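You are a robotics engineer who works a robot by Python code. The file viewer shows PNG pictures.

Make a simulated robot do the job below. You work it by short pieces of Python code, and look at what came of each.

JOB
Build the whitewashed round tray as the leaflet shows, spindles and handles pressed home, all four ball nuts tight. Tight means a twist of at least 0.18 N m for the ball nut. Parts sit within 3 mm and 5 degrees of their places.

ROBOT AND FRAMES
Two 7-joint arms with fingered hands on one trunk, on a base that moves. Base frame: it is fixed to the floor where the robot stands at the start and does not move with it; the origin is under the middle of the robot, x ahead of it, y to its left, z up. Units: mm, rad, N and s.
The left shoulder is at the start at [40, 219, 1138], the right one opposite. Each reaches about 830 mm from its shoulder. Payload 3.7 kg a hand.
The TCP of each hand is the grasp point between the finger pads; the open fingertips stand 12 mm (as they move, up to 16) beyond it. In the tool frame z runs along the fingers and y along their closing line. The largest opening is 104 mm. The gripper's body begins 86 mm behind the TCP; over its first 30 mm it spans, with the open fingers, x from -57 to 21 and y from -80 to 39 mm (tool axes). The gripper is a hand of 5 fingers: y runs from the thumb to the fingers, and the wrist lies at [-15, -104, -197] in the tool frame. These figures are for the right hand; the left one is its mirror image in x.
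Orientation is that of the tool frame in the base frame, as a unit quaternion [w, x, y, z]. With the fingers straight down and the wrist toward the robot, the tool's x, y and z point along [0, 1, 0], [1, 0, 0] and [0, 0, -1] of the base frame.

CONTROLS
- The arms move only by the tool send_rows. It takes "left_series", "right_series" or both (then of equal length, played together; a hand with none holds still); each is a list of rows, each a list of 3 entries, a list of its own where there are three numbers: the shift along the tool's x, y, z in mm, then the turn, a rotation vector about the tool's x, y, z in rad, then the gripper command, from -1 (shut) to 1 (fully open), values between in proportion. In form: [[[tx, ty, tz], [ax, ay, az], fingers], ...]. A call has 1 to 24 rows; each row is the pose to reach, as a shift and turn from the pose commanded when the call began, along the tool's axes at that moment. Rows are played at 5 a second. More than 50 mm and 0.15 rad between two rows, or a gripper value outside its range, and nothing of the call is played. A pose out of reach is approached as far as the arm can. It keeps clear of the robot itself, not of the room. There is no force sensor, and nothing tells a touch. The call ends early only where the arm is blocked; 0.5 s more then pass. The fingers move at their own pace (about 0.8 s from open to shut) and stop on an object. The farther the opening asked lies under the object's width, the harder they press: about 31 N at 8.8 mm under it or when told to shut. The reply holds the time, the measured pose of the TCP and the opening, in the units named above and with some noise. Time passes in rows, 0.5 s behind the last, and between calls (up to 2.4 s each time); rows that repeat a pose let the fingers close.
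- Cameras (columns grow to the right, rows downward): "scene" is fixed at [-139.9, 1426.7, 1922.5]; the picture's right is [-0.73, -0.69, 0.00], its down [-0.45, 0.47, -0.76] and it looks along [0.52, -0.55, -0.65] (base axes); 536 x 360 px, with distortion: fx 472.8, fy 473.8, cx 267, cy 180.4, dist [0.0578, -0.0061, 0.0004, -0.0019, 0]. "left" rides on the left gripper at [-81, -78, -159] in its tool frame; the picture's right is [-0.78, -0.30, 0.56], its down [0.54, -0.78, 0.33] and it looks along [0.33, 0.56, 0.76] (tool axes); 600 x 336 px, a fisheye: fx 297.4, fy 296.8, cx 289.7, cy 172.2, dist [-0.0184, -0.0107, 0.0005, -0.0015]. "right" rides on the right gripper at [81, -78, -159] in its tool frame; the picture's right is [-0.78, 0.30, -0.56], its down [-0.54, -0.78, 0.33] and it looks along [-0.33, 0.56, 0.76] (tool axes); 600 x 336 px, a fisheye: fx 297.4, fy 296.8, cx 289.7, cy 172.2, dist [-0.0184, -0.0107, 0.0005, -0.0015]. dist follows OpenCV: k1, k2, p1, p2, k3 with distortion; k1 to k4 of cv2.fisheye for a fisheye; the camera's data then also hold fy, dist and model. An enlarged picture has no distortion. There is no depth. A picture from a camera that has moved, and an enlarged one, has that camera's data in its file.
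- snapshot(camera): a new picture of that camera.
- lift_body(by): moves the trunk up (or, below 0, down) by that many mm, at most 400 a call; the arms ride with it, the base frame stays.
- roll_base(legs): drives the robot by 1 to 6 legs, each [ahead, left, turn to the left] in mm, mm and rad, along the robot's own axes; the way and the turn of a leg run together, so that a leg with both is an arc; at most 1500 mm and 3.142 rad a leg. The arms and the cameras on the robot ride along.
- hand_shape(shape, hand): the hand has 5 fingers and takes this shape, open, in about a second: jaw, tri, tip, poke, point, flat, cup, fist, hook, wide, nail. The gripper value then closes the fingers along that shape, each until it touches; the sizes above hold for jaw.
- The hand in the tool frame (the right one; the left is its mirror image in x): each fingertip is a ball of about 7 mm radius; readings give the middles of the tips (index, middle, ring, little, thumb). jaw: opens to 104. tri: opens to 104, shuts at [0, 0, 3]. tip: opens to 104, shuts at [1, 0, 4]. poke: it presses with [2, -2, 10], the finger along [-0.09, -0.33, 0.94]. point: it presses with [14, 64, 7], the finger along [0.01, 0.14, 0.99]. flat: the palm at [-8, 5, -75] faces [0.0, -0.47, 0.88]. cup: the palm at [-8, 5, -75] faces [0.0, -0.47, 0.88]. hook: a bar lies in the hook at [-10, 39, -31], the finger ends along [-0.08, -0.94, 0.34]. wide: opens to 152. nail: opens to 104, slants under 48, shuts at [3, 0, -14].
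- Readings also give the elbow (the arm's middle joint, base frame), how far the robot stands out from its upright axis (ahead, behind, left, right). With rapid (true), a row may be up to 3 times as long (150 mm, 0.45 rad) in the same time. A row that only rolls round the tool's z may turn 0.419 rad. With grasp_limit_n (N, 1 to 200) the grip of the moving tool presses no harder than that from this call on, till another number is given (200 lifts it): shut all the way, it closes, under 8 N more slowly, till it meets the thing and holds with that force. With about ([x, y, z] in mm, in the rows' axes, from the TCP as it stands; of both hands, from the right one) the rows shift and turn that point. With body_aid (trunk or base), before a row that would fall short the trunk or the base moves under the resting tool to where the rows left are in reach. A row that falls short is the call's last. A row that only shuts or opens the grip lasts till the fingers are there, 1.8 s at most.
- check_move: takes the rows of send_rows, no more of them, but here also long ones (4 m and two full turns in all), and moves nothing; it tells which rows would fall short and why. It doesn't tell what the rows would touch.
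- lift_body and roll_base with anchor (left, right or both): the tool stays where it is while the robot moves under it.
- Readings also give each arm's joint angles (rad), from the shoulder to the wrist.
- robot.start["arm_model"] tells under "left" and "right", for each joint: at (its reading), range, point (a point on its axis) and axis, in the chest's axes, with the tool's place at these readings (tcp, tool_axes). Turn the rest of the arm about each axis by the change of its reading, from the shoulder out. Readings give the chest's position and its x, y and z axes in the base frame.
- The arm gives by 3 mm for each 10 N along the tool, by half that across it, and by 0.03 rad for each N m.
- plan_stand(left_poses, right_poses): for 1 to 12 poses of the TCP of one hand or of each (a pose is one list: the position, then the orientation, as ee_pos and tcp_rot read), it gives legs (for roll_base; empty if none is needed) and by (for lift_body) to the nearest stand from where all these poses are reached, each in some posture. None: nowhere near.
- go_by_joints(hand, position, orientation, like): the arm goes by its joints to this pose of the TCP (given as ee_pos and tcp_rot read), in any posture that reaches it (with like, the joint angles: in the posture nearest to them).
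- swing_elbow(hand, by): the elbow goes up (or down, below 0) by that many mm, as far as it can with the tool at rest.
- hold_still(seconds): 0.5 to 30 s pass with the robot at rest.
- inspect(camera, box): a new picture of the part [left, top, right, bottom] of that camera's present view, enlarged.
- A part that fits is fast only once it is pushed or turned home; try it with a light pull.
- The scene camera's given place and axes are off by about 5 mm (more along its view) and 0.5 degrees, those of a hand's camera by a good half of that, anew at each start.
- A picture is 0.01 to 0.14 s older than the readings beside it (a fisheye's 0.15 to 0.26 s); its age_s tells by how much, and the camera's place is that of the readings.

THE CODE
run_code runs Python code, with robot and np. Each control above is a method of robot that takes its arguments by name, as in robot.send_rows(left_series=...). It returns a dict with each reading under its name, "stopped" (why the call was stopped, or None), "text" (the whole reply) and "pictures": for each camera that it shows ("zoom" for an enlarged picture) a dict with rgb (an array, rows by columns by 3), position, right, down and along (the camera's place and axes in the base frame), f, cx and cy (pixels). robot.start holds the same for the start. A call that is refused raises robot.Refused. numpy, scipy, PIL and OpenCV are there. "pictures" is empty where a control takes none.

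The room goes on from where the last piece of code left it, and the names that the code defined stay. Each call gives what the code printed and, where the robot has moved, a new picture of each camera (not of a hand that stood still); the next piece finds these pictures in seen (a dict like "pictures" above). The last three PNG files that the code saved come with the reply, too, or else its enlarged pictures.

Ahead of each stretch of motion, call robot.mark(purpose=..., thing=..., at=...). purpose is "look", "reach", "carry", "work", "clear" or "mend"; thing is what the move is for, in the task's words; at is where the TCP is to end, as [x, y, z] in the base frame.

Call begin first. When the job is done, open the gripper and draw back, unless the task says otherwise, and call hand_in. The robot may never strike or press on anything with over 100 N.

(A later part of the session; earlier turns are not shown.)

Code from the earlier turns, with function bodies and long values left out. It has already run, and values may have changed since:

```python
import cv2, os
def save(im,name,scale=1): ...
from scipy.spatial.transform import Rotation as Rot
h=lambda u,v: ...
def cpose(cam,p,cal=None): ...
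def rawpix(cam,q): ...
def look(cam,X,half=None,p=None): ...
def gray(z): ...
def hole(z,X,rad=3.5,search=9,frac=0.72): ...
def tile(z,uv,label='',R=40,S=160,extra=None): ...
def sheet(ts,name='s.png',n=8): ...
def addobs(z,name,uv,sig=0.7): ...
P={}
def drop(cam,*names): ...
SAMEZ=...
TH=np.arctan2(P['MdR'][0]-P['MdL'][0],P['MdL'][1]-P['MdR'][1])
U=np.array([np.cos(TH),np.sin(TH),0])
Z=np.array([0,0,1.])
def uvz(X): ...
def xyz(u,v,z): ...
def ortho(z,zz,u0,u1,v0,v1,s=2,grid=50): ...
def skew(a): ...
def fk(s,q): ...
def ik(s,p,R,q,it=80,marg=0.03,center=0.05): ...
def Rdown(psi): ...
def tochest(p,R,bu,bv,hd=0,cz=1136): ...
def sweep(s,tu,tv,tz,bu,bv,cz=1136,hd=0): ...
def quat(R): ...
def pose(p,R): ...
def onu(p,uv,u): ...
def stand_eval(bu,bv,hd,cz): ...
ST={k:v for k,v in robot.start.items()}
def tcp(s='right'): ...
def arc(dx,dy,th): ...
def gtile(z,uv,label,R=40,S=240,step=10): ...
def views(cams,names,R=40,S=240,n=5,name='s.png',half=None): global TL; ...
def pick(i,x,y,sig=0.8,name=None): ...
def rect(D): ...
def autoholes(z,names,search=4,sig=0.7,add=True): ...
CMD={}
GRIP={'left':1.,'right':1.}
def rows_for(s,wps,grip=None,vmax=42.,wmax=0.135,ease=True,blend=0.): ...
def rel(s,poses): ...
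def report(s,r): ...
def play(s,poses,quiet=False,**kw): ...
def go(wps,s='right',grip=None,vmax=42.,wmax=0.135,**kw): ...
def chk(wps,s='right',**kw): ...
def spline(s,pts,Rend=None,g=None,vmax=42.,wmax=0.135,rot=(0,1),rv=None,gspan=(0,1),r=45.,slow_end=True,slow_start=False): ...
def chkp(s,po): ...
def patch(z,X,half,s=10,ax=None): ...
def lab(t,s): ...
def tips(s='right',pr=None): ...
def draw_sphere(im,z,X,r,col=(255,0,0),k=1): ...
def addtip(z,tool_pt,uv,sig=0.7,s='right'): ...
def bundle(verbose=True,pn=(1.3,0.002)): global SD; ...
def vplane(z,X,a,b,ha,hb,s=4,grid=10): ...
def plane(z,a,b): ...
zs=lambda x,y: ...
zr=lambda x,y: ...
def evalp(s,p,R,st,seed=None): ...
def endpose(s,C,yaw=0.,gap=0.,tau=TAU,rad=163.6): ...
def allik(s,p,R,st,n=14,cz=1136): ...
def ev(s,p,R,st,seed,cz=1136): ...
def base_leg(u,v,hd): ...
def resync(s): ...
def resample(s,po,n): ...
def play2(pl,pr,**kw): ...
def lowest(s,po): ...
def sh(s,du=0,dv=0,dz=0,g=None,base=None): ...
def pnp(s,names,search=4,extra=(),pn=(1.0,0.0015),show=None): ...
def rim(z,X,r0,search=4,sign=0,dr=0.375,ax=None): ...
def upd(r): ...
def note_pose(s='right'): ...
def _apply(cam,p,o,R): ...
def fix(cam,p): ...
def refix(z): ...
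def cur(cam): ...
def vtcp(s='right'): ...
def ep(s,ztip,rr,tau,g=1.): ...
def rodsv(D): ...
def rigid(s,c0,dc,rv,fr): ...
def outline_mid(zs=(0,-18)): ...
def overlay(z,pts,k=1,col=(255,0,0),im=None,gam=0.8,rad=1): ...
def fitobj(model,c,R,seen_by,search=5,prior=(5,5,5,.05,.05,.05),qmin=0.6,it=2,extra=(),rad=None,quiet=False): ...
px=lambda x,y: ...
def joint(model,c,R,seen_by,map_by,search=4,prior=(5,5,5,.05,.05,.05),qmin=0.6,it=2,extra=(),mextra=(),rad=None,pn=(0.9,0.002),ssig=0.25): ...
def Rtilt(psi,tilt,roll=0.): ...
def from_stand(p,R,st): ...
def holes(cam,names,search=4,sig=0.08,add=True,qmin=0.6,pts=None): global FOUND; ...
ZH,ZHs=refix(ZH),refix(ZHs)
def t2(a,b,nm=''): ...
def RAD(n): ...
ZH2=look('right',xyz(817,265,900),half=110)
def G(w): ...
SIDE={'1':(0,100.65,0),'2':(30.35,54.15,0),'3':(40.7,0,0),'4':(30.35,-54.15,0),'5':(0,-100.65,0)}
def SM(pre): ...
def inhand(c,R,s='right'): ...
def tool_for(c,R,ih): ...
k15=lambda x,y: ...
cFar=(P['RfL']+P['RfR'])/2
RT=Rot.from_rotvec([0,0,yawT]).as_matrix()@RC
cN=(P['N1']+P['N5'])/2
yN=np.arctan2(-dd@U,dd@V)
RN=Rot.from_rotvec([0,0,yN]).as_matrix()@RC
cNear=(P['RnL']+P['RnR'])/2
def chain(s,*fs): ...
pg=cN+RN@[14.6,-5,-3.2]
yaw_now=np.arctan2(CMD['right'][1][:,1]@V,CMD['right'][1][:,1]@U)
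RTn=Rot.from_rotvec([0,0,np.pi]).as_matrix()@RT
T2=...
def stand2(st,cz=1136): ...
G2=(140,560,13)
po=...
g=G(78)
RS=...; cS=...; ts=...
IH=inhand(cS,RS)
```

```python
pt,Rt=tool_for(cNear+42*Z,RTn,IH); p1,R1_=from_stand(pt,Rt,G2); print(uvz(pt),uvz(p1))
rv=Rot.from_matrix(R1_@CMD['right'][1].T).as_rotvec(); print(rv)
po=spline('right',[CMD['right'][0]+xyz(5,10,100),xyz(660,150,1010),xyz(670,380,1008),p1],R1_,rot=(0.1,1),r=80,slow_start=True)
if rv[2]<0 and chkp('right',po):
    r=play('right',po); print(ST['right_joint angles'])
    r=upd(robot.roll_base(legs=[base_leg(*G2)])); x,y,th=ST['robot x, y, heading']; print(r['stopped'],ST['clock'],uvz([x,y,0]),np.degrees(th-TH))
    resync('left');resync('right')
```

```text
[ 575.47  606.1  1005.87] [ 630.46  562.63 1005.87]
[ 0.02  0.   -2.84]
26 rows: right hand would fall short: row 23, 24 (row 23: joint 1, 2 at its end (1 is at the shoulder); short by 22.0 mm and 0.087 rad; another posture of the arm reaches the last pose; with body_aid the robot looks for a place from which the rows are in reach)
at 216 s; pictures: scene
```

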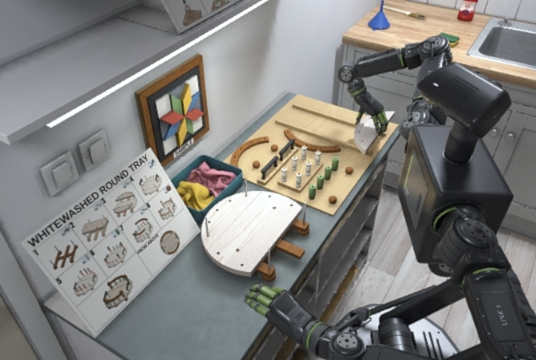

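```python
for st in [(140,600,13),(120,600,13),(130,630,13),(130,590,20),(130,620,8)]:
    p1,R1_=from_stand(pt,Rt,st); p2,_=from_stand(pt-95*Z,Rt,st)
    po=spline('right',[CMD['right'][0]+xyz(5,10,100),xyz(680,150,1010),xyz(700,380,1008),p1],R1_,rot=(0.1,1),r=80,slow_start=True); print(st,uvz(p1).round()); chkp('right',po+[(p2,R1_,GRIP['right'])]*2)
for st in [(140,600,13),(130,620,8)]:
    o=stand2(st); print(st,{n:x for n,x in o.items() if x[0]>2 or x[1]<0.33})
```

```text
(140, 600, 13) [ 642.  524. 1006.]
27 rows: right hand would fall short: row 22, 23, 24 (row 22: joint 1, 2 at its end (1 is at the shoulder); short by 8.0 mm and 0.035 rad; another posture of the arm reaches the last pose; with body_aid the robot looks for a place from which the rows are in reach)
(120, 600, 13) [ 661.  530. 1006.]
27 rows: right hand would fall short: row 22, 23, 24 (row 22: joint 1, 2 at its end (1 is at the shoulder); short by 6.0 mm and 0.035 rad; another posture of the arm reaches the last pose; with body_aid the robot looks for a place from which the rows are in reach)
(130, 630, 13) [ 661.  499. 1006.]
27 rows: right hand would fall short: row 23, 24 (row 23: joint 1, 2 at its end (1 is at the shoulder); short by 13.0 mm and 0.0 rad; another posture of the arm reaches the last pose; with body_aid the robot looks for a place from which the rows are in reach)
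(130, 590, 20) [ 664.  485. 1006.]
28 rows: right hand would fall short: row 23, 24 (row 23: joint 1, 2 at its end (1 is at the shoulder); short by 13.0 mm and 0.0 rad; another posture of the arm reaches the last pose; with body_aid the robot looks for a place from which the rows are in reach)
(130, 620, 8) [ 646.  545. 1006.]
27 rows: every row is in reach
(140, 600, 13) {'nearT': (0, 0.3, 3), 'nearH': (0, 0.31, 3), 'spN': (0, 0.28, 3), 'slN': (0, 0.2, 3), 'spN2': (0, 0.13, 3)}
(130, 620, 8) {'slN': (0, 0.3, 3), 'spN2': (0, 0.22, 3)}
at 216 s; pictures: scene
```

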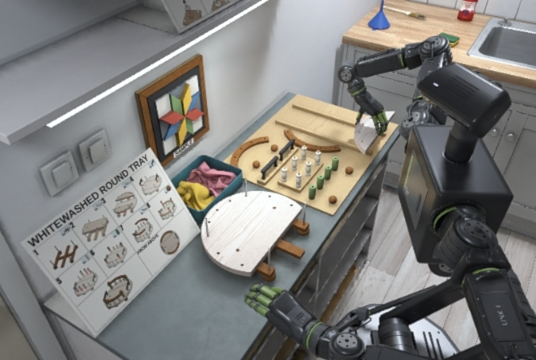

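```python
G2=(130,620,8); p1,R1_=from_stand(pt,Rt,G2)
po=spline('right',[CMD['right'][0]+xyz(5,10,100),xyz(680,150,1010),xyz(700,380,1008),p1],R1_,rot=(0.1,1),r=80,slow_start=True)
r=play('right',po); print(ST['right_joint angles'],ST['right_elbow'])
q=ST['right_joint angles']
if q[0]>2.3 or q[1]<-0.1:
    r=upd(robot.swing_elbow(hand='right',by=-90)); print(r['stopped'],ST['right_joint angles'],ST['right_elbow'],uvz(tcp()[0]))
r=upd(robot.roll_base(legs=[base_leg(*G2)])); x,y,th=ST['robot x, y, heading']; print(r['stopped'],ST['clock'],uvz([x,y,0]),np.degrees(th-TH))
resync('left');resync('right')
```

```text
t=218.8 right cmd [ 686.1  221.5 1009.4] psi 107.8 err [0.4 2.  0.2] None rot [ 2. -0. -2.] open 88.8 
t=224.2 right cmd [ 645.8  545.3 1005.9] psi 22.2 err [1.9 0.2 0.4] None rot [-3. -3.  4.] open 88.4 
[1.819, 0.529, -1.583, 2.121, 1.148, -1.665, 1.691] [619.4, 365.6, 1198.2]
None 226.7 [136.15 615.76   0.  ] 8.302209386079111
left resync [549.  979.1 992.9] psi -33.66 z [ 533.5 -358.6 -766. ]
right resync [ 579.2  607.5 1006.6] psi 0.36 z [  25.9  -16.8 -999.5]
at 227 s; pictures: scene, right, left
```

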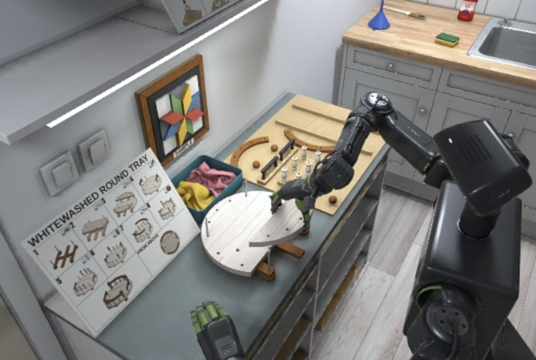

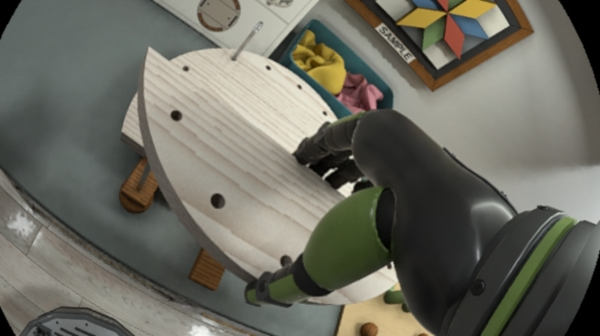

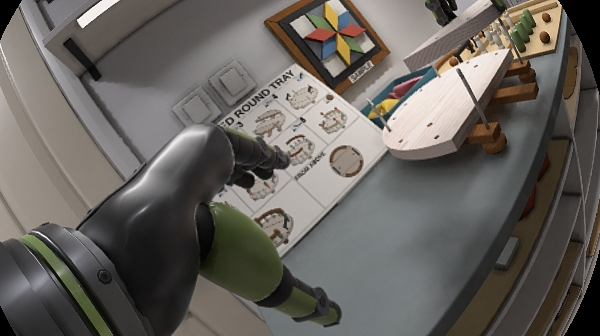

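```python
for k in '234': P['TF'+k]=np.r_[(cFar+RT@np.array(SIDE[k]))[:2],895.46]+0.15*U
SAMEZ[-3].extend(['TF2','TF3','TF4']) if 'TMdL' in SAMEZ[-3] else print(SAMEZ)
ts=holes('right',['TF2','TF3','TF4','TMhLf','RfL'])+holes('scene',['TF2','TF3','TF4'],search=2.5); bundle(False); print([uvz(P['TF'+k]) for k in '234'])
p,R=vtcp(); cS,RS=p+R@IH[0],R@IH[1]
cS,RS,t2=joint(SM('N'),cS,RS,{'right':['N3','N4','N5'],'scene':['N1','N2','N3','N4','N5']},{'right':['TF2','TF3','TMhLf','RfL'],'scene':['RnL','RfL','TMhLn']},search=4,prior=(3,3,3,.05,.05,.03)); sheet(ts+t2,n=12)
print('want',uvz(cNear),uvz(Rot.from_matrix(RTn@RS.T).as_rotvec())*1000)
```

```text
[array([829.61, 652.69, 895.64]), array([840.16, 598.41, 895.64]), array([829.74, 544.16, 895.65])]
part [ 593.64  599.42 1009.31] rot mrad [  21.5  -37.9 3131.5] sd [0.2 0.2 0.8] [ 8. 18.  3.] res {'rN3': 0.6, 'rN4': 0.6, 'rN5': 0.0, 'sN3': 0.6, 'sN4': 0.5, 'sN5': 1.1, 'rTF2': 0.4, 'rTF3': 0.4, 'rTMhLf': 0.4, 'rRfL': 0.8, 'sRnL': 0.6, 'sRfL': 1.8, 'sTMhLn': 0.0}
  right tcp [ 579.3  606.6 1005.9] minus cmd [ 0.  -0.9 -0.7] [-0. -1. -2.]
want [590.87 599.2  968.01] [-24.22 -13.69   5.64]
at 227 s; pictures: s.png
```

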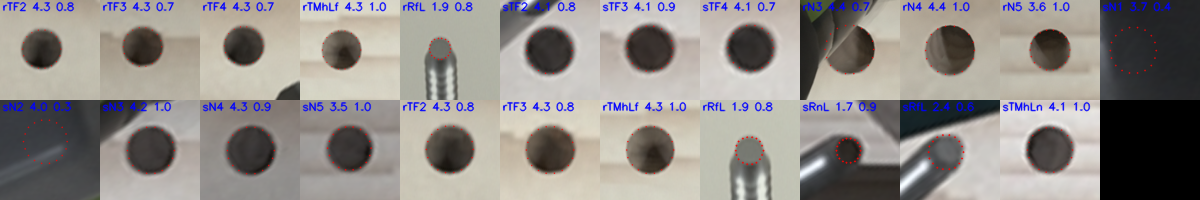

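```python
rv=Rot.from_matrix(RTn@RS.T).as_rotvec(); dc=cNear+25*Z-cS
r=play('right',rigid('right',cS,dc,rv,[(0.5,0.4),(1,0.8),(1,1)]))
cS,RS,t2=joint(SM('N'),cNear+25*Z,RTn,{'right':['N3','N4','N5'],'scene':['N3','N4','N5']},{'right':['TF2','TF3','TMhLf','RfL'],'scene':['TF2','TF3','TMhLn']},search=4,prior=(3,3,3,.05,.05,.03))
print('want',uvz(cNear),uvz(Rot.from_matrix(RTn@RS.T).as_rotvec())*1000)
def outline_side(zs=(0,-18)):
    a=np.arccos(73.8/163.6); t=np.linspace(-a,a,41); L=np.c_[163.6*np.cos(t)-104.2,163.6*np.sin(t)]; E=np.linspace(1,-1,30)*L[0,1]
    q=np.vstack([L,np.c_[E*0-30.4,E]]); return np.vstack([np.c_[q,np.full(len(q),z)] for z in zs])
z=look('scene',cS,half=170); save(overlay(z,outline_side()@RS.T+cS,k=2.2),'a.png')
pnp('left',['TMhLf','TMhLn','TMdL'])
z=look('left',cS+xyz(0,20,-10),half=100); save(overlay(z,outline_side()@RS.T+cS,k=1.5),'b.png')
```

```text
t=227.5 right cmd [576.4 607.1 989.9] psi 0.7 err [-1.1 -0.9  1.1] None rot [ 0.  4. -0.] open 88.0 
part [590.43 600.42 994.74] rot mrad [  20.5  -12.3 3140.6] sd [0.2 0.2 0.8] [ 8. 18.  3.] res {'rN3': 0.2, 'rN4': 0.6, 'rN5': 0.1, 'sN3': 0.3, 'sN4': 0.5, 'sN5': 1.2, 'rTF2': 0.3, 'rTF3': 0.4, 'rTMhLf': 0.5, 'rRfL': 0.3, 'sTF2': 0.2, 'sTF3': 0.1, 'sTMhLn': 0.0}
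  right tcp [576.1 607.4 991.5] minus cmd [-0.4  0.3  1.6] [ 0.  0. -0.]
want [590.87 599.2  968.01] [ -7.89 -13.04  -3.22]
left pnp n=3 maxres 0.9 tcp [548.9 978.7 992.6] minus cmd [-0.1 -0.5 -0.3] [ 1.2  0.1 -2. ]
at 228 s; pictures: scene, right, a.png, b.png
```

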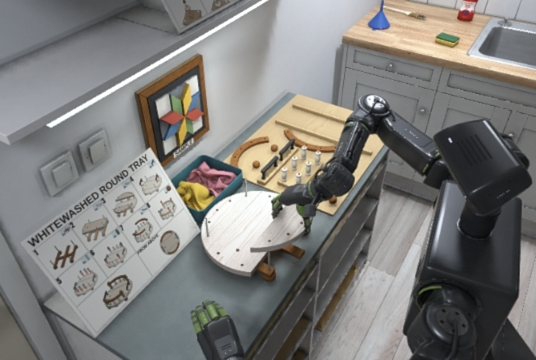

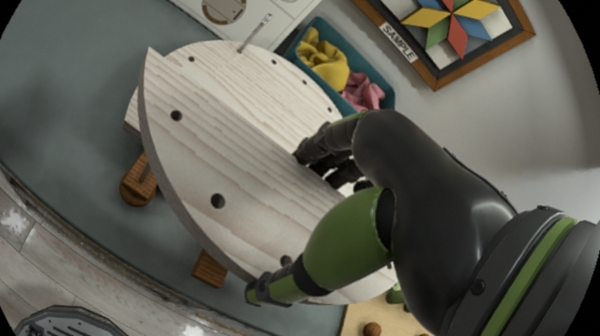

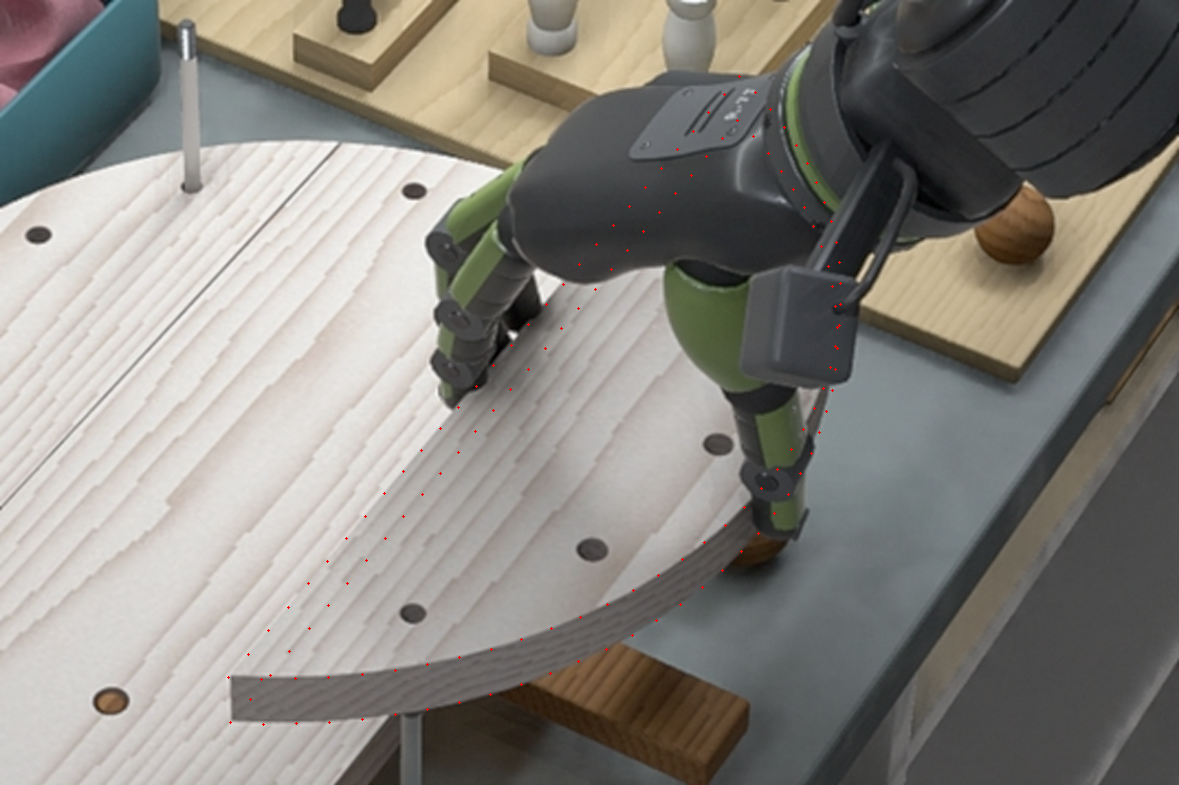

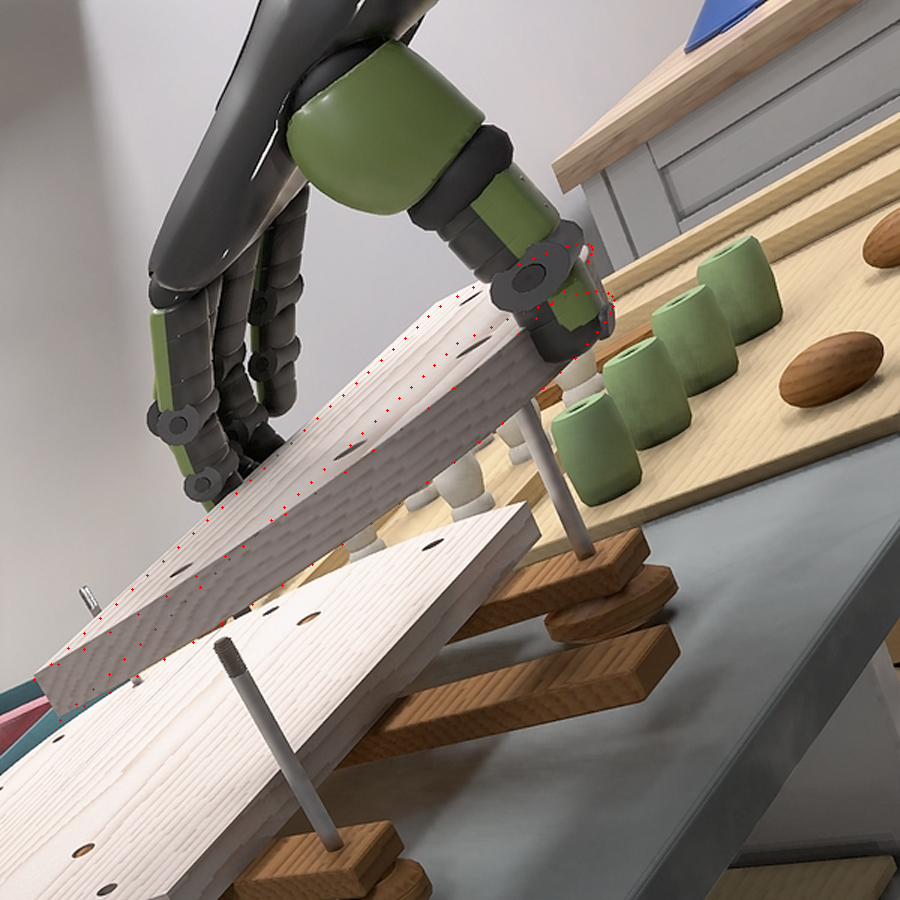

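```python
zl=z; mN=SM('N')
ex=[(mN['N5'],zl,k15(181,570.5)),(mN['N4'],zl,k15(351,450)),(mN['N3'],zl,k15(474,347)),(mN['N2'],zl,k15(471,299))]
cS,RS,t2=joint(mN,cS,RS,{'right':['N3','N4','N5'],'scene':['N3','N4','N5']},{'right':['TF2','TF3','TMhLf','RfL'],'left':['TMhLf','TMhLn','TMdL','TMhRn']},search=3,prior=(3,3,3,.05,.05,.03),extra=ex,mextra=[(P['RnL'],zl,k15(222,640))])
print('want',uvz(cNear),uvz(Rot.from_matrix(RTn@RS.T).as_rotvec())*1000)
```

```text
part [590.73 600.75 994.98] rot mrad [  -11.1    21.3 -3136.3] sd [0.2 0.2 0.5] [ 4. 11.  2.] res {'lx0': 1.1, 'lx1': 0.2, 'lx2': 2.2, 'lx3': 57.9, 'lm0': 3.6, 'rN3': 0.9, 'rN4': 1.9, 'rN5': 1.2, 'sN3': 1.1, 'sN4': 1.0, 'sN5': 0.7, 'rTF2': 0.8, 'rTF3': 0.5, 'rTMhLf': 0.2, 'rRfL': 0.7, 'lTMhLn': 0.3, 'lTMdL': 0.3}
  left tcp [549.3 979.  992.7] minus cmd [ 0.2 -0.1 -0.2] [ 2. -0. -4.]
  right tcp [576.2 607.6 991.7] minus cmd [-0.2  0.5  1.8] [-1.  1. -1.]
want [590.87 599.2  968.01] [-13.59  -7.06  -9.39]
at 228 s; pictures: 980_zoom.png, 981_zoom.png, 982_zoom.png
```

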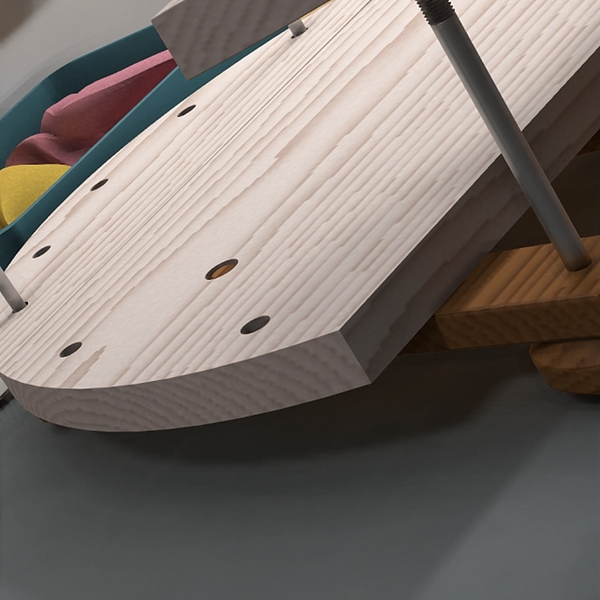

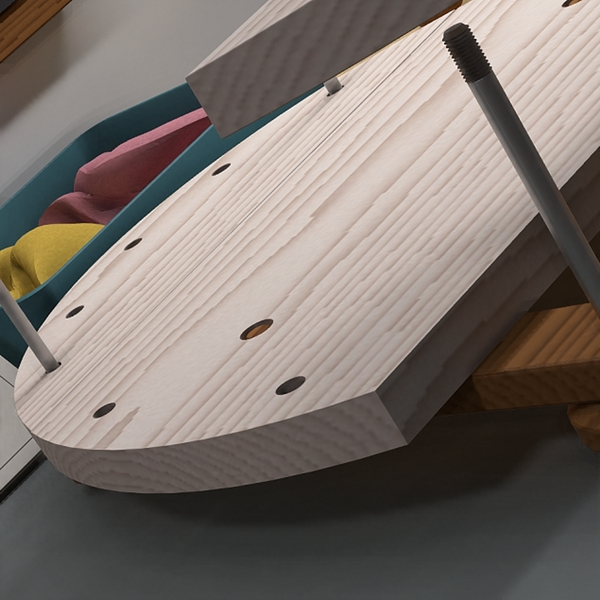

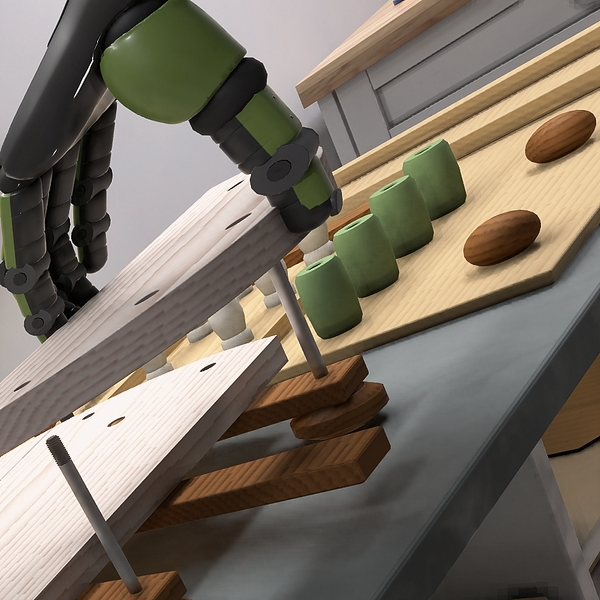

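```python
ex[3]=(mN['N1'],zl,k15(471,299))
cS,RS,t2=joint(mN,cS,RS,{'right':['N3','N4','N5'],'scene':['N3','N4','N5']},{'right':['TF2','TF3','TMhLf','RfL'],'left':['TMhLf','TMhLn','TMdL','TMhRn']},search=3,prior=(3,3,3,.05,.05,.03),extra=ex,mextra=[(P['TMhRn'],zl,k15(432.5,544))]); sheet(t2,n=14)
print('want',uvz(cNear),uvz(Rot.from_matrix(RTn@RS.T).as_rotvec())*1000)
```

```text
part [590.51 600.63 995.48] rot mrad [    3.3     9.9 -3140. ] sd [0.1 0.2 0.2] [2. 5. 1.] res {'lx0': 0.8, 'lx1': 0.3, 'lx2': 0.1, 'lx3': 0.2, 'lm0': 0.1, 'rN3': 0.4, 'rN4': 1.5, 'rN5': 1.1, 'sN3': 0.5, 'sN4': 0.6, 'sN5': 1.0, 'rTF2': 0.7, 'rTF3': 0.5, 'rTMhLf': 0.4, 'rRfL': 0.6, 'lTMhLn': 0.5, 'lTMdL': 0.1}
  left tcp [548.9 978.6 992.4] minus cmd [-0.1 -0.5 -0.5] [ 1. -1. -2.]
  right tcp [576.1 607.5 991.7] minus cmd [-0.3  0.5  1.8] [-0.  1. -1.]
want [590.87 599.2  968.01] [-6.3   2.12 -5.74]
at 228 s; pictures: s.png
```

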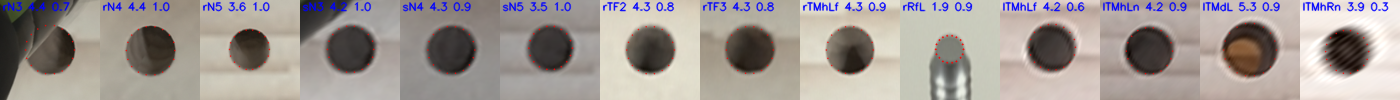

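```python
rv=Rot.from_matrix(RTn@RS.T).as_rotvec(); dc=cNear+6*Z-cS
r=play('right',rigid('right',cS,dc,rv,[(1,0.15),(1,0.3),(1,0.45),(1,0.6),(1,0.8),(1,1)]))
cS,RS,t2=joint(mN,cNear+6*Z,RTn,{'right':['N3','N4','N5'],'scene':['N3','N4','N5']},{'right':['TF2','TF3','TMhLf','RfL'],'scene':['TF2','TF3','TMhLn']},search=4,prior=(3,3,3,.01,.01,.005)); sheet(t2,n=14)
print('want',uvz(cNear),uvz(Rot.from_matrix(RTn@RS.T).as_rotvec())*1000)
save(look('left',cS+xyz(0,20,-10),half=100)['rgb'],'b.png')
```

```text
t=229.1 right cmd [576.8 605.7 968.4] psi 0.4 err [-0.   1.1  0.5] None rot [1. 2. 1.] open 88.4 
part [590.62 598.67 973.44] rot mrad [   4.6    4.7 3138.9] sd [0.2 0.2 0.5] [5. 9. 2.] res {'rN3': 0.3, 'rN4': 0.6, 'rN5': 0.1, 'sN3': 0.2, 'sN4': 0.4, 'sN5': 1.4, 'rTF2': 0.1, 'rTMhLf': 0.4, 'sTF2': 0.1, 'sTF3': 0.1, 'sTMhLn': 0.1}
  right tcp [576.5 605.8 969.4] minus cmd [-0.4  0.   1. ] [ 0. -1. -1.]
want [590.87 599.2  968.01] [ 2.98 -2.92 -1.51]
at 229 s; pictures: scene, right, s.png, b.png
```

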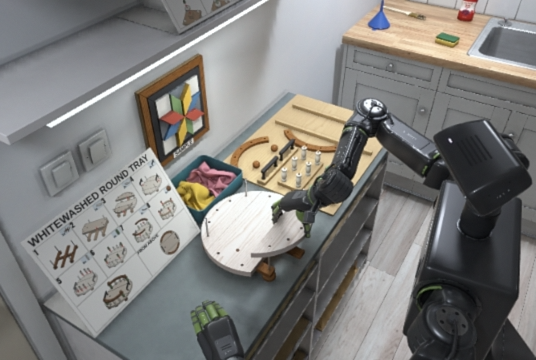

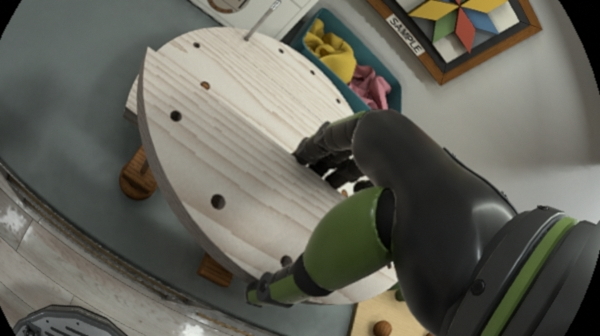

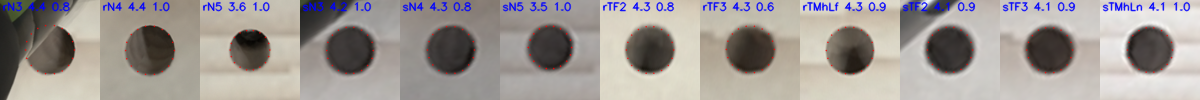

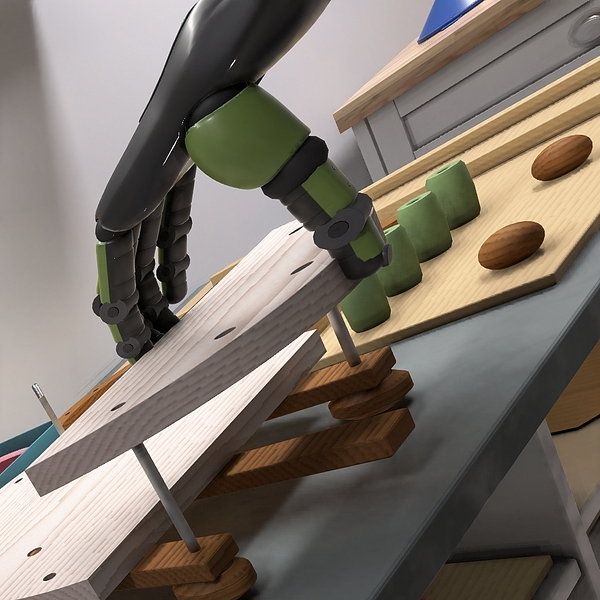

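```python
dc=np.r_[(cNear+xyz(-0.4,0,0))[:2],911.3]-cS
r=play('right',rigid('right',cS,dc,np.zeros(3),[(1,0.13),(1,0.33),(1,0.53),(1,0.7),(1,0.83),(1,0.91),(1,0.96),(1,1)]))
cS,RS,t2=joint(mN,cS+dc,RTn,{'right':['N3','N4'],'scene':['N3','N4']},{'right':['TF2','TF3','TMhLf','TMhLn','TMdL','RnL'],'scene':['TF2','TF3','TMhLn']},search=3,prior=(2,2,3,.01,.02,.004)); sheet(t2,n=14)
save(look('left',cS+xyz(20,60,-10),half=80)['rgb'],'b.png')
```

```text
t=230.9 right cmd [576.7 606.2 906.3] psi 0.4 err [-0.1  0.4 -1.2] None rot [-0.  1. -2.] open 88.3 
part [590.52 598.96 911.59] rot mrad [   9.8   12.  3138.1] sd [0.2 0.3 0.9] [ 7. 19.  3.] res {'rN3': 0.9, 'rN4': 0.4, 'sN3': 1.8, 'sN4': 1.5, 'rTF2': 0.3, 'rTMhLf': 0.5, 'rTMhLn': 0.7, 'rTMdL': 0.4, 'rRnL': 1.2, 'sTF2': 0.1, 'sTF3': 0.1, 'sTMhLn': 0.1}
  right tcp [576.5 606.  907.7] minus cmd [-0.2 -0.2  1.5] [ 1. -1. -2.]
at 231 s; pictures: scene, right, s.png, b.png
```

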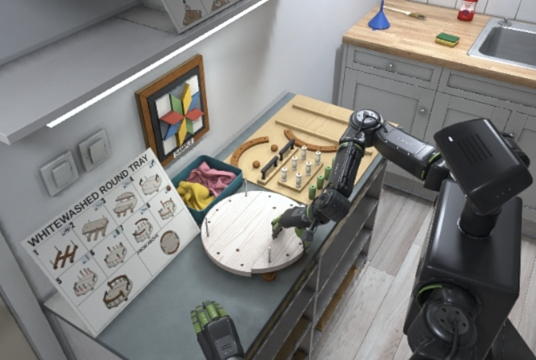

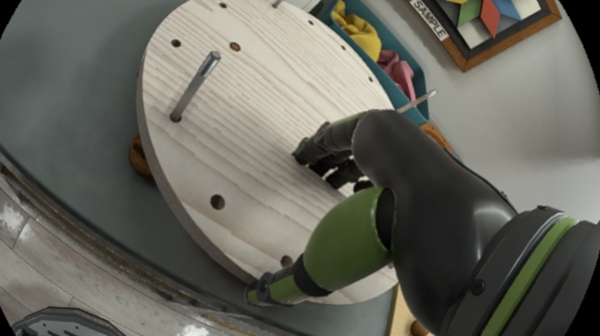

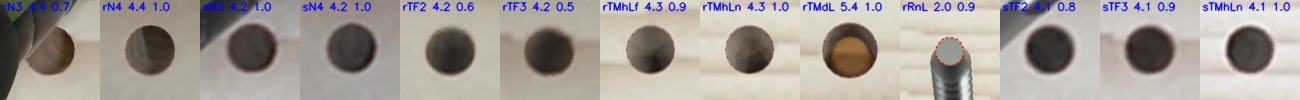

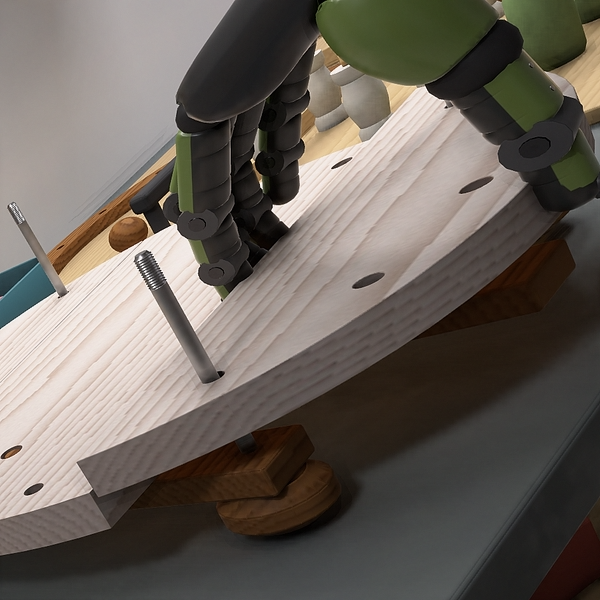

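```python
robot.mark(purpose='clear',thing='near side plank',at=[float(x) for x in xyz(640,560,1000)])
r=play('right',[sh('right',0,0,0,G(95)),sh('right',0,0,2,G(95)),sh('right',0,0,14,G(95)),sh('right',2,0,45,G(95)),sh('right',15,-5,80,G(90)),sh('right',45,-25,98,G(80))])
for k in '234': P['TN'+k]=np.r_[(cNear+RTn@np.array(SIDE[k]))[:2],895.6]
[g for g in SAMEZ if 'TMdL' in g][0].extend(['TN2','TN3','TN4'])
ts=holes('right',['TN3','TN4','TF2','TF3','TF4','TMhLf','TMhLn','RfL','RnL'],search=3)+holes('scene',['TN2','TN3','TN4'],search=2.5)+holes('left',['TN2','TN3','TN4','TMhLn','TMdL'],search=2.5); bundle(); sheet(ts,n=9)
for n in ['TN2','TN3','TN4','TMhLf','TMhLn','TMhRf','TMhRn']: print(n,uvz(P[n]))
save(look('left',xyz(620,690,890),half=90)['rgb'],'b.png')
save(np.vstack([(255*(ortho(refix(z),902,790,840,140,400,s=4,grid=10)/255.)**0.6) for z in(ZH,ZH2,ZHs)]),'a.png')
```

```text
t=233.0 right cmd [ 621.7  581.2 1004.3] psi 0.4 err [-0.2 -1.5  0. ] None rot [1. 5. 1.] open 81.1 
scene [ 1.64  0.09 17.38] [-3.09  1.09  0.84] +- [1.1 1.  1.5] [0.6 0.7 0.7]
left [-1.18 -0.95 -2.23] [ 6.42 -4.49  4.21] +- [0.7 0.5 0.7] [0.9 0.8 0.9]
right [-0.82  3.69  2.34] [-0.8   1.05 -1.73] +- [0.4 0.3 0.7] [0.7 0.7 0.9]
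rms 0.42 bad [] tips [-0.8 -0.1 -0.5  0.4 -0.3  0.5  0.3 -0.8]
TN2 [560.29 545.18 895.6 ]
TN3 [550.17 598.71 895.53]
TN4 [560.72 653.01 895.55]
TMhLf [735.58 736.81 895.57]
TMhLn [655.64 737.02 895.54]
TMhRf [734.62 460.96 895.55]
TMhRn [654.73 461.18 895.55]
at 233 s; pictures: scene, right, s.png, b.png, a.png
```

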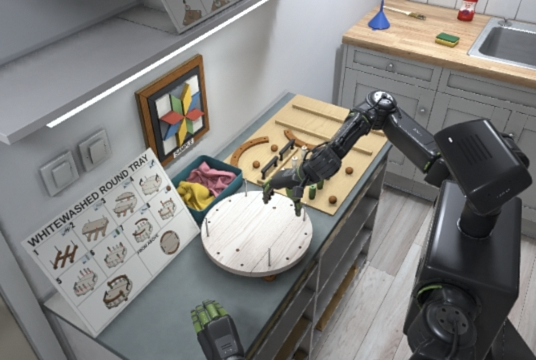

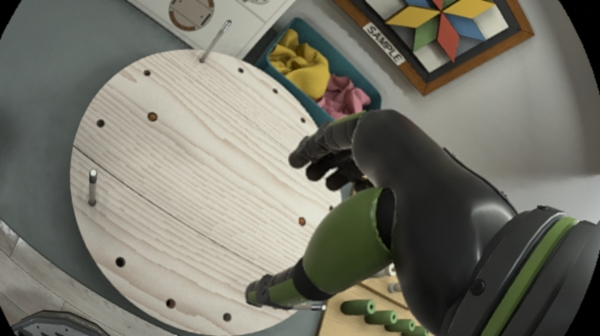

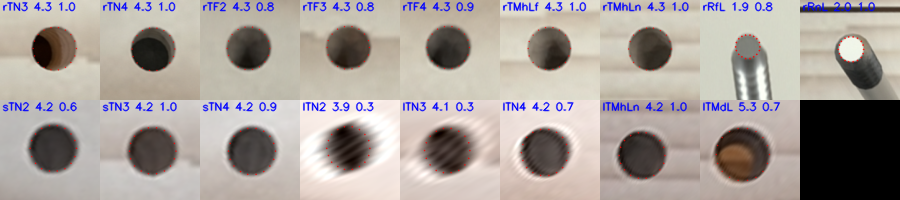

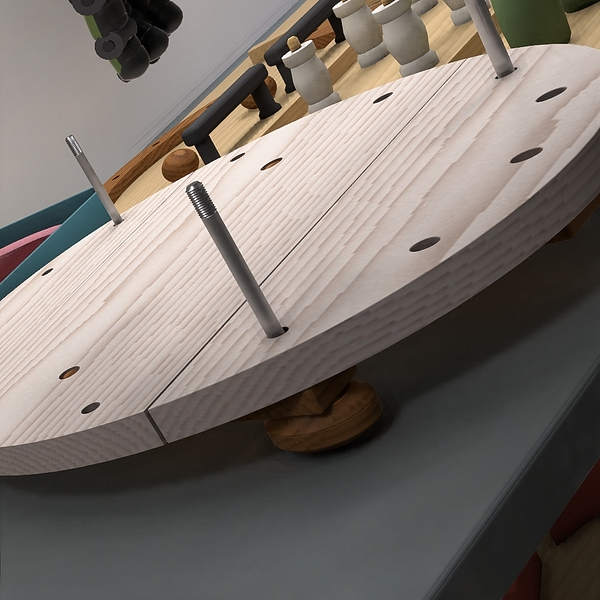

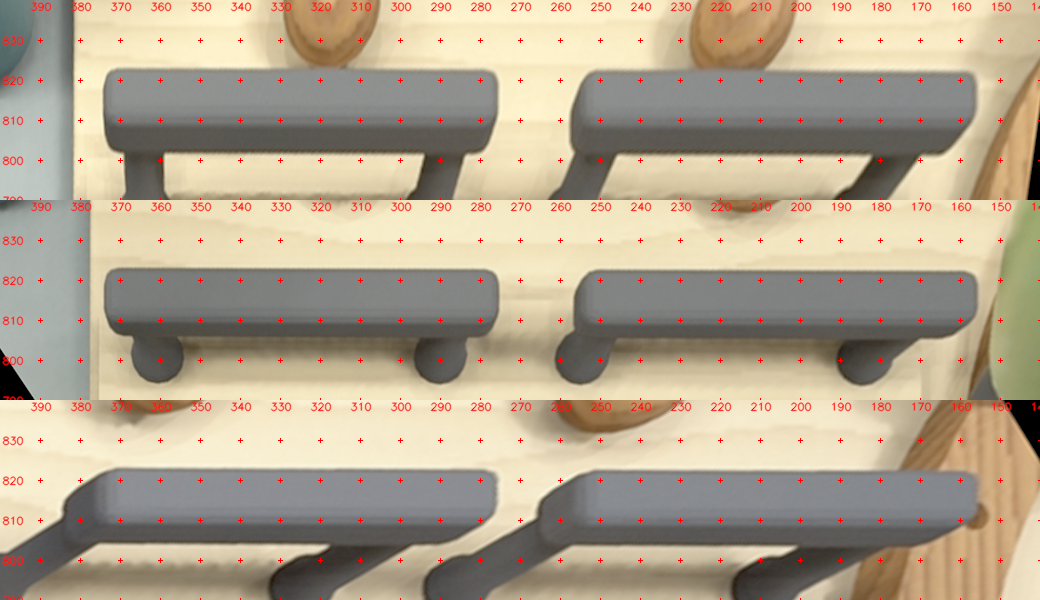

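```python
H1=xyz(816.5,324.9,902.7); H2=xyz(816.1,205.0,902.7); yH=-0.0035
robot.mark(purpose='reach',thing='handle',at=[float(x) for x in H1])
r=upd(robot.hand_shape(shape='tri',hand='right')); GRIP['right']=1.; print(ST['right_fingertips'],ST['right_opening'])
po=spline('right',[xyz(720,440,1004),H1+75*Z,H1+38*Z],Rdown(yH),g=G(40),gspan=(0.1,0.8),r=70); print(lowest('right',po))
if chkp('right',po):
    r=play('right',po); print(ST['right_fingertips'],ST['right_opening'])
    ts=pnp('right',['A1','A2','A3','sS1','TMhRf','TMhRn','RfR']); print([uvz(t-H1).round(1) for t in tips()])
    save(np.hstack([look('right',H1+15*Z,half=70)['rgb'],cv2.resize(look('scene',H1+45*Z,half=100)['rgb'],(900,600))]),'a.png')
```

```text
[[8.4, 59.0, 2.2], [-8.5, 58.4, 3.7], [-25.2, -7.2, -51.6], [-36.5, -8.4, -55.9], [-0.4, -60.9, 1.2]] 104.1
[993. 993. 993. 992. 988. 982. 975. 966. 943. 930.]
10 rows: every row is in reach
t=236.4 right cmd [816.5 324.9 940.7] psi -0.2 err [ 1.4 -2.1  0.1] None rot [-0. -0.  1.] open 37.7 
[[9.4, 24.8, 3.2], [-9.5, 25.1, 4.1], [-24.9, -6.6, -56.5], [-35.4, -7.3, -62.5], [0.1, -25.4, 2.2]] 37.7
right pnp n=5 maxres 0.3 tcp [817.1 323.8 941. ] minus cmd [ 0.6 -1.1  0.3] [-0.1  1.1  2.1]
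[array([25.4,  8.3, 35.1]), array([ 25.7, -10.6,  34.2]), array([ -6. , -26. ,  94.8]), array([ -6.7, -36.4, 100.8]), array([-24.8,  -0.9,  36.1])]
at 236 s; pictures: scene, right, a.png
```

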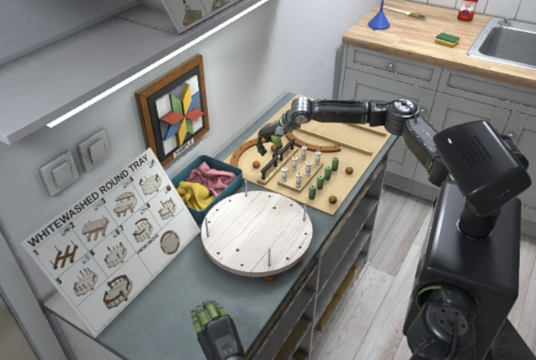

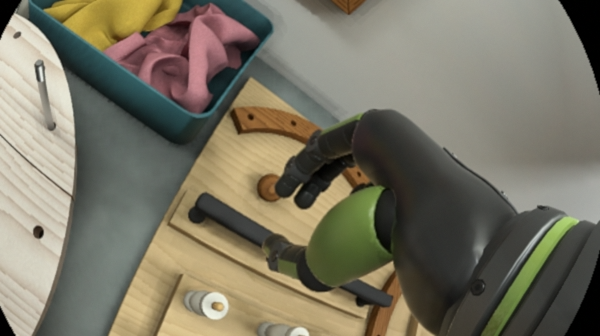

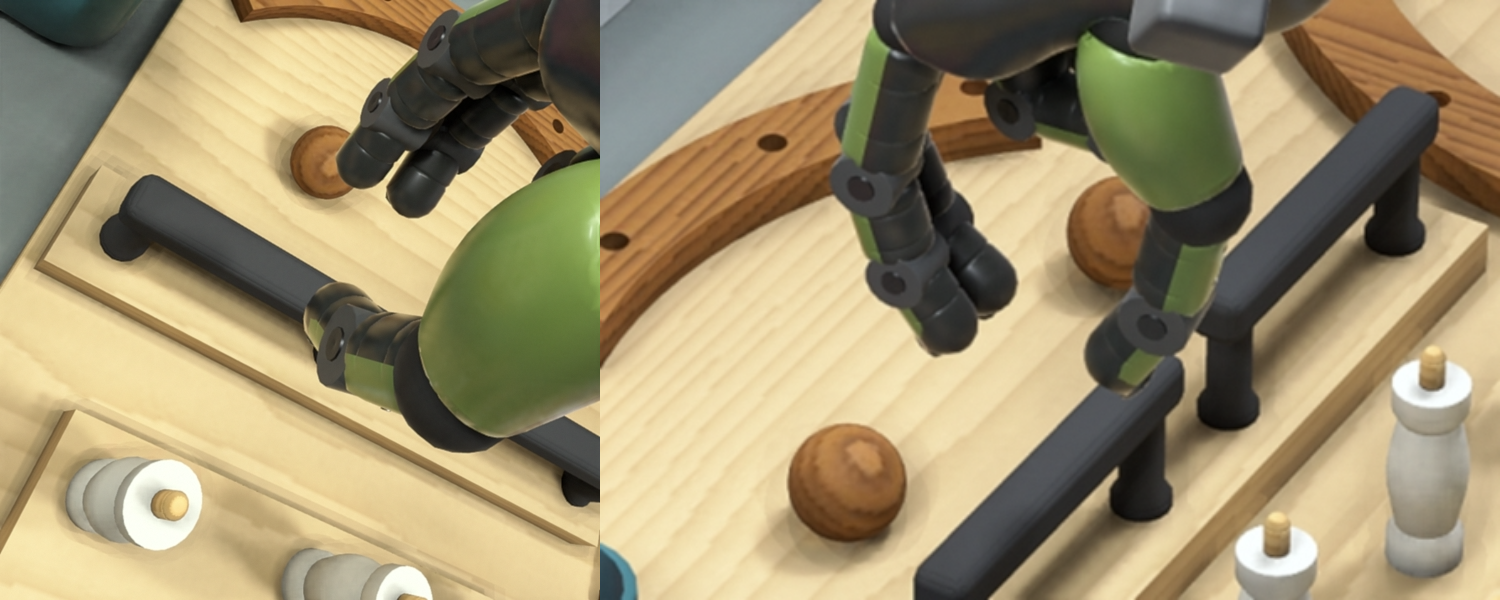

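```python
def off(s='right'): return vtcp(s)[0]-CMD[s][0]
def down(p,g=None,n=None,s='right',R=None):
    """short straight move with easing at the end"""
    p0,R0=CMD[s]; d=np.linalg.norm(p-p0); n=n or (2 if d<15 else 3 if d<45 else 4 if d<80 else 5); R=R0 if R is None else R; rv=Rot.from_matrix(R@R0.T).as_rotvec(); out=[]
    for k in range(1,n+1):
        f=1-(1-k/n)**1.7; fl=min(1,f*1.6); out.append((np.r_[p0[:2]+(p-p0)[:2]*fl,p0[2]+(p-p0)[2]*f],Rot.from_rotvec(rv*fl).as_matrix()@R0,GRIP[s] if g is None else g))
    return out
def hold(po,g,n=1): return po+[(po[-1][0],po[-1][1],g)]*n
pg=np.r_[H1[:2],901.3]-off()
r=play('right',hold(down(pg),-1,3)); print(ST['right_fingertips'])
robot.mark(purpose='carry',thing='handle',at=[float(x) for x in xyz(695.6,737,933)])
r=play('right',[sh('right',0,0,dz) for dz in(4,10,18,32,48)]); print(ST['right_fingertips'])
ts=pnp('right',['A1','A2','A3','sS1','TMhRf','TMhRn','RfR'])
save(np.hstack([look('right',H1+25*Z,half=70)['rgb'],cv2.resize(look('scene',H1+35*Z,half=80)['rgb'],(900,600))]),'a.png')
```

```text
t=239.5 right cmd [815.9 326.  901. ] psi -0.2 err [ 0.1 -0.1 -0.9] None rot [-0. -0.  1.] open 9.0 
[[8.7, 10.5, 4.0], [-7.5, 9.5, 3.1], [-24.6, -7.4, -59.0], [-36.1, -7.6, -65.4], [-0.3, -13.3, 2.5]]
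t=240.9 right cmd [815.9 326.  949. ] psi -0.2 err [0.3 0.4 0.6] None rot [-0. -0.  1.] open 6.5 
[[8.7, 9.7, 4.4], [-11.1, 9.0, 2.9], [-25.2, -4.1, -65.0], [-36.9, -5.2, -70.0], [1.1, -12.7, 2.0]]
right pnp n=6 maxres 0.6 tcp [816.2 325.  948.3] minus cmd [ 0.2 -1.  -0.7] [-0.7 -0.7  0. ]
at 241 s; pictures: scene, right, a.png
```

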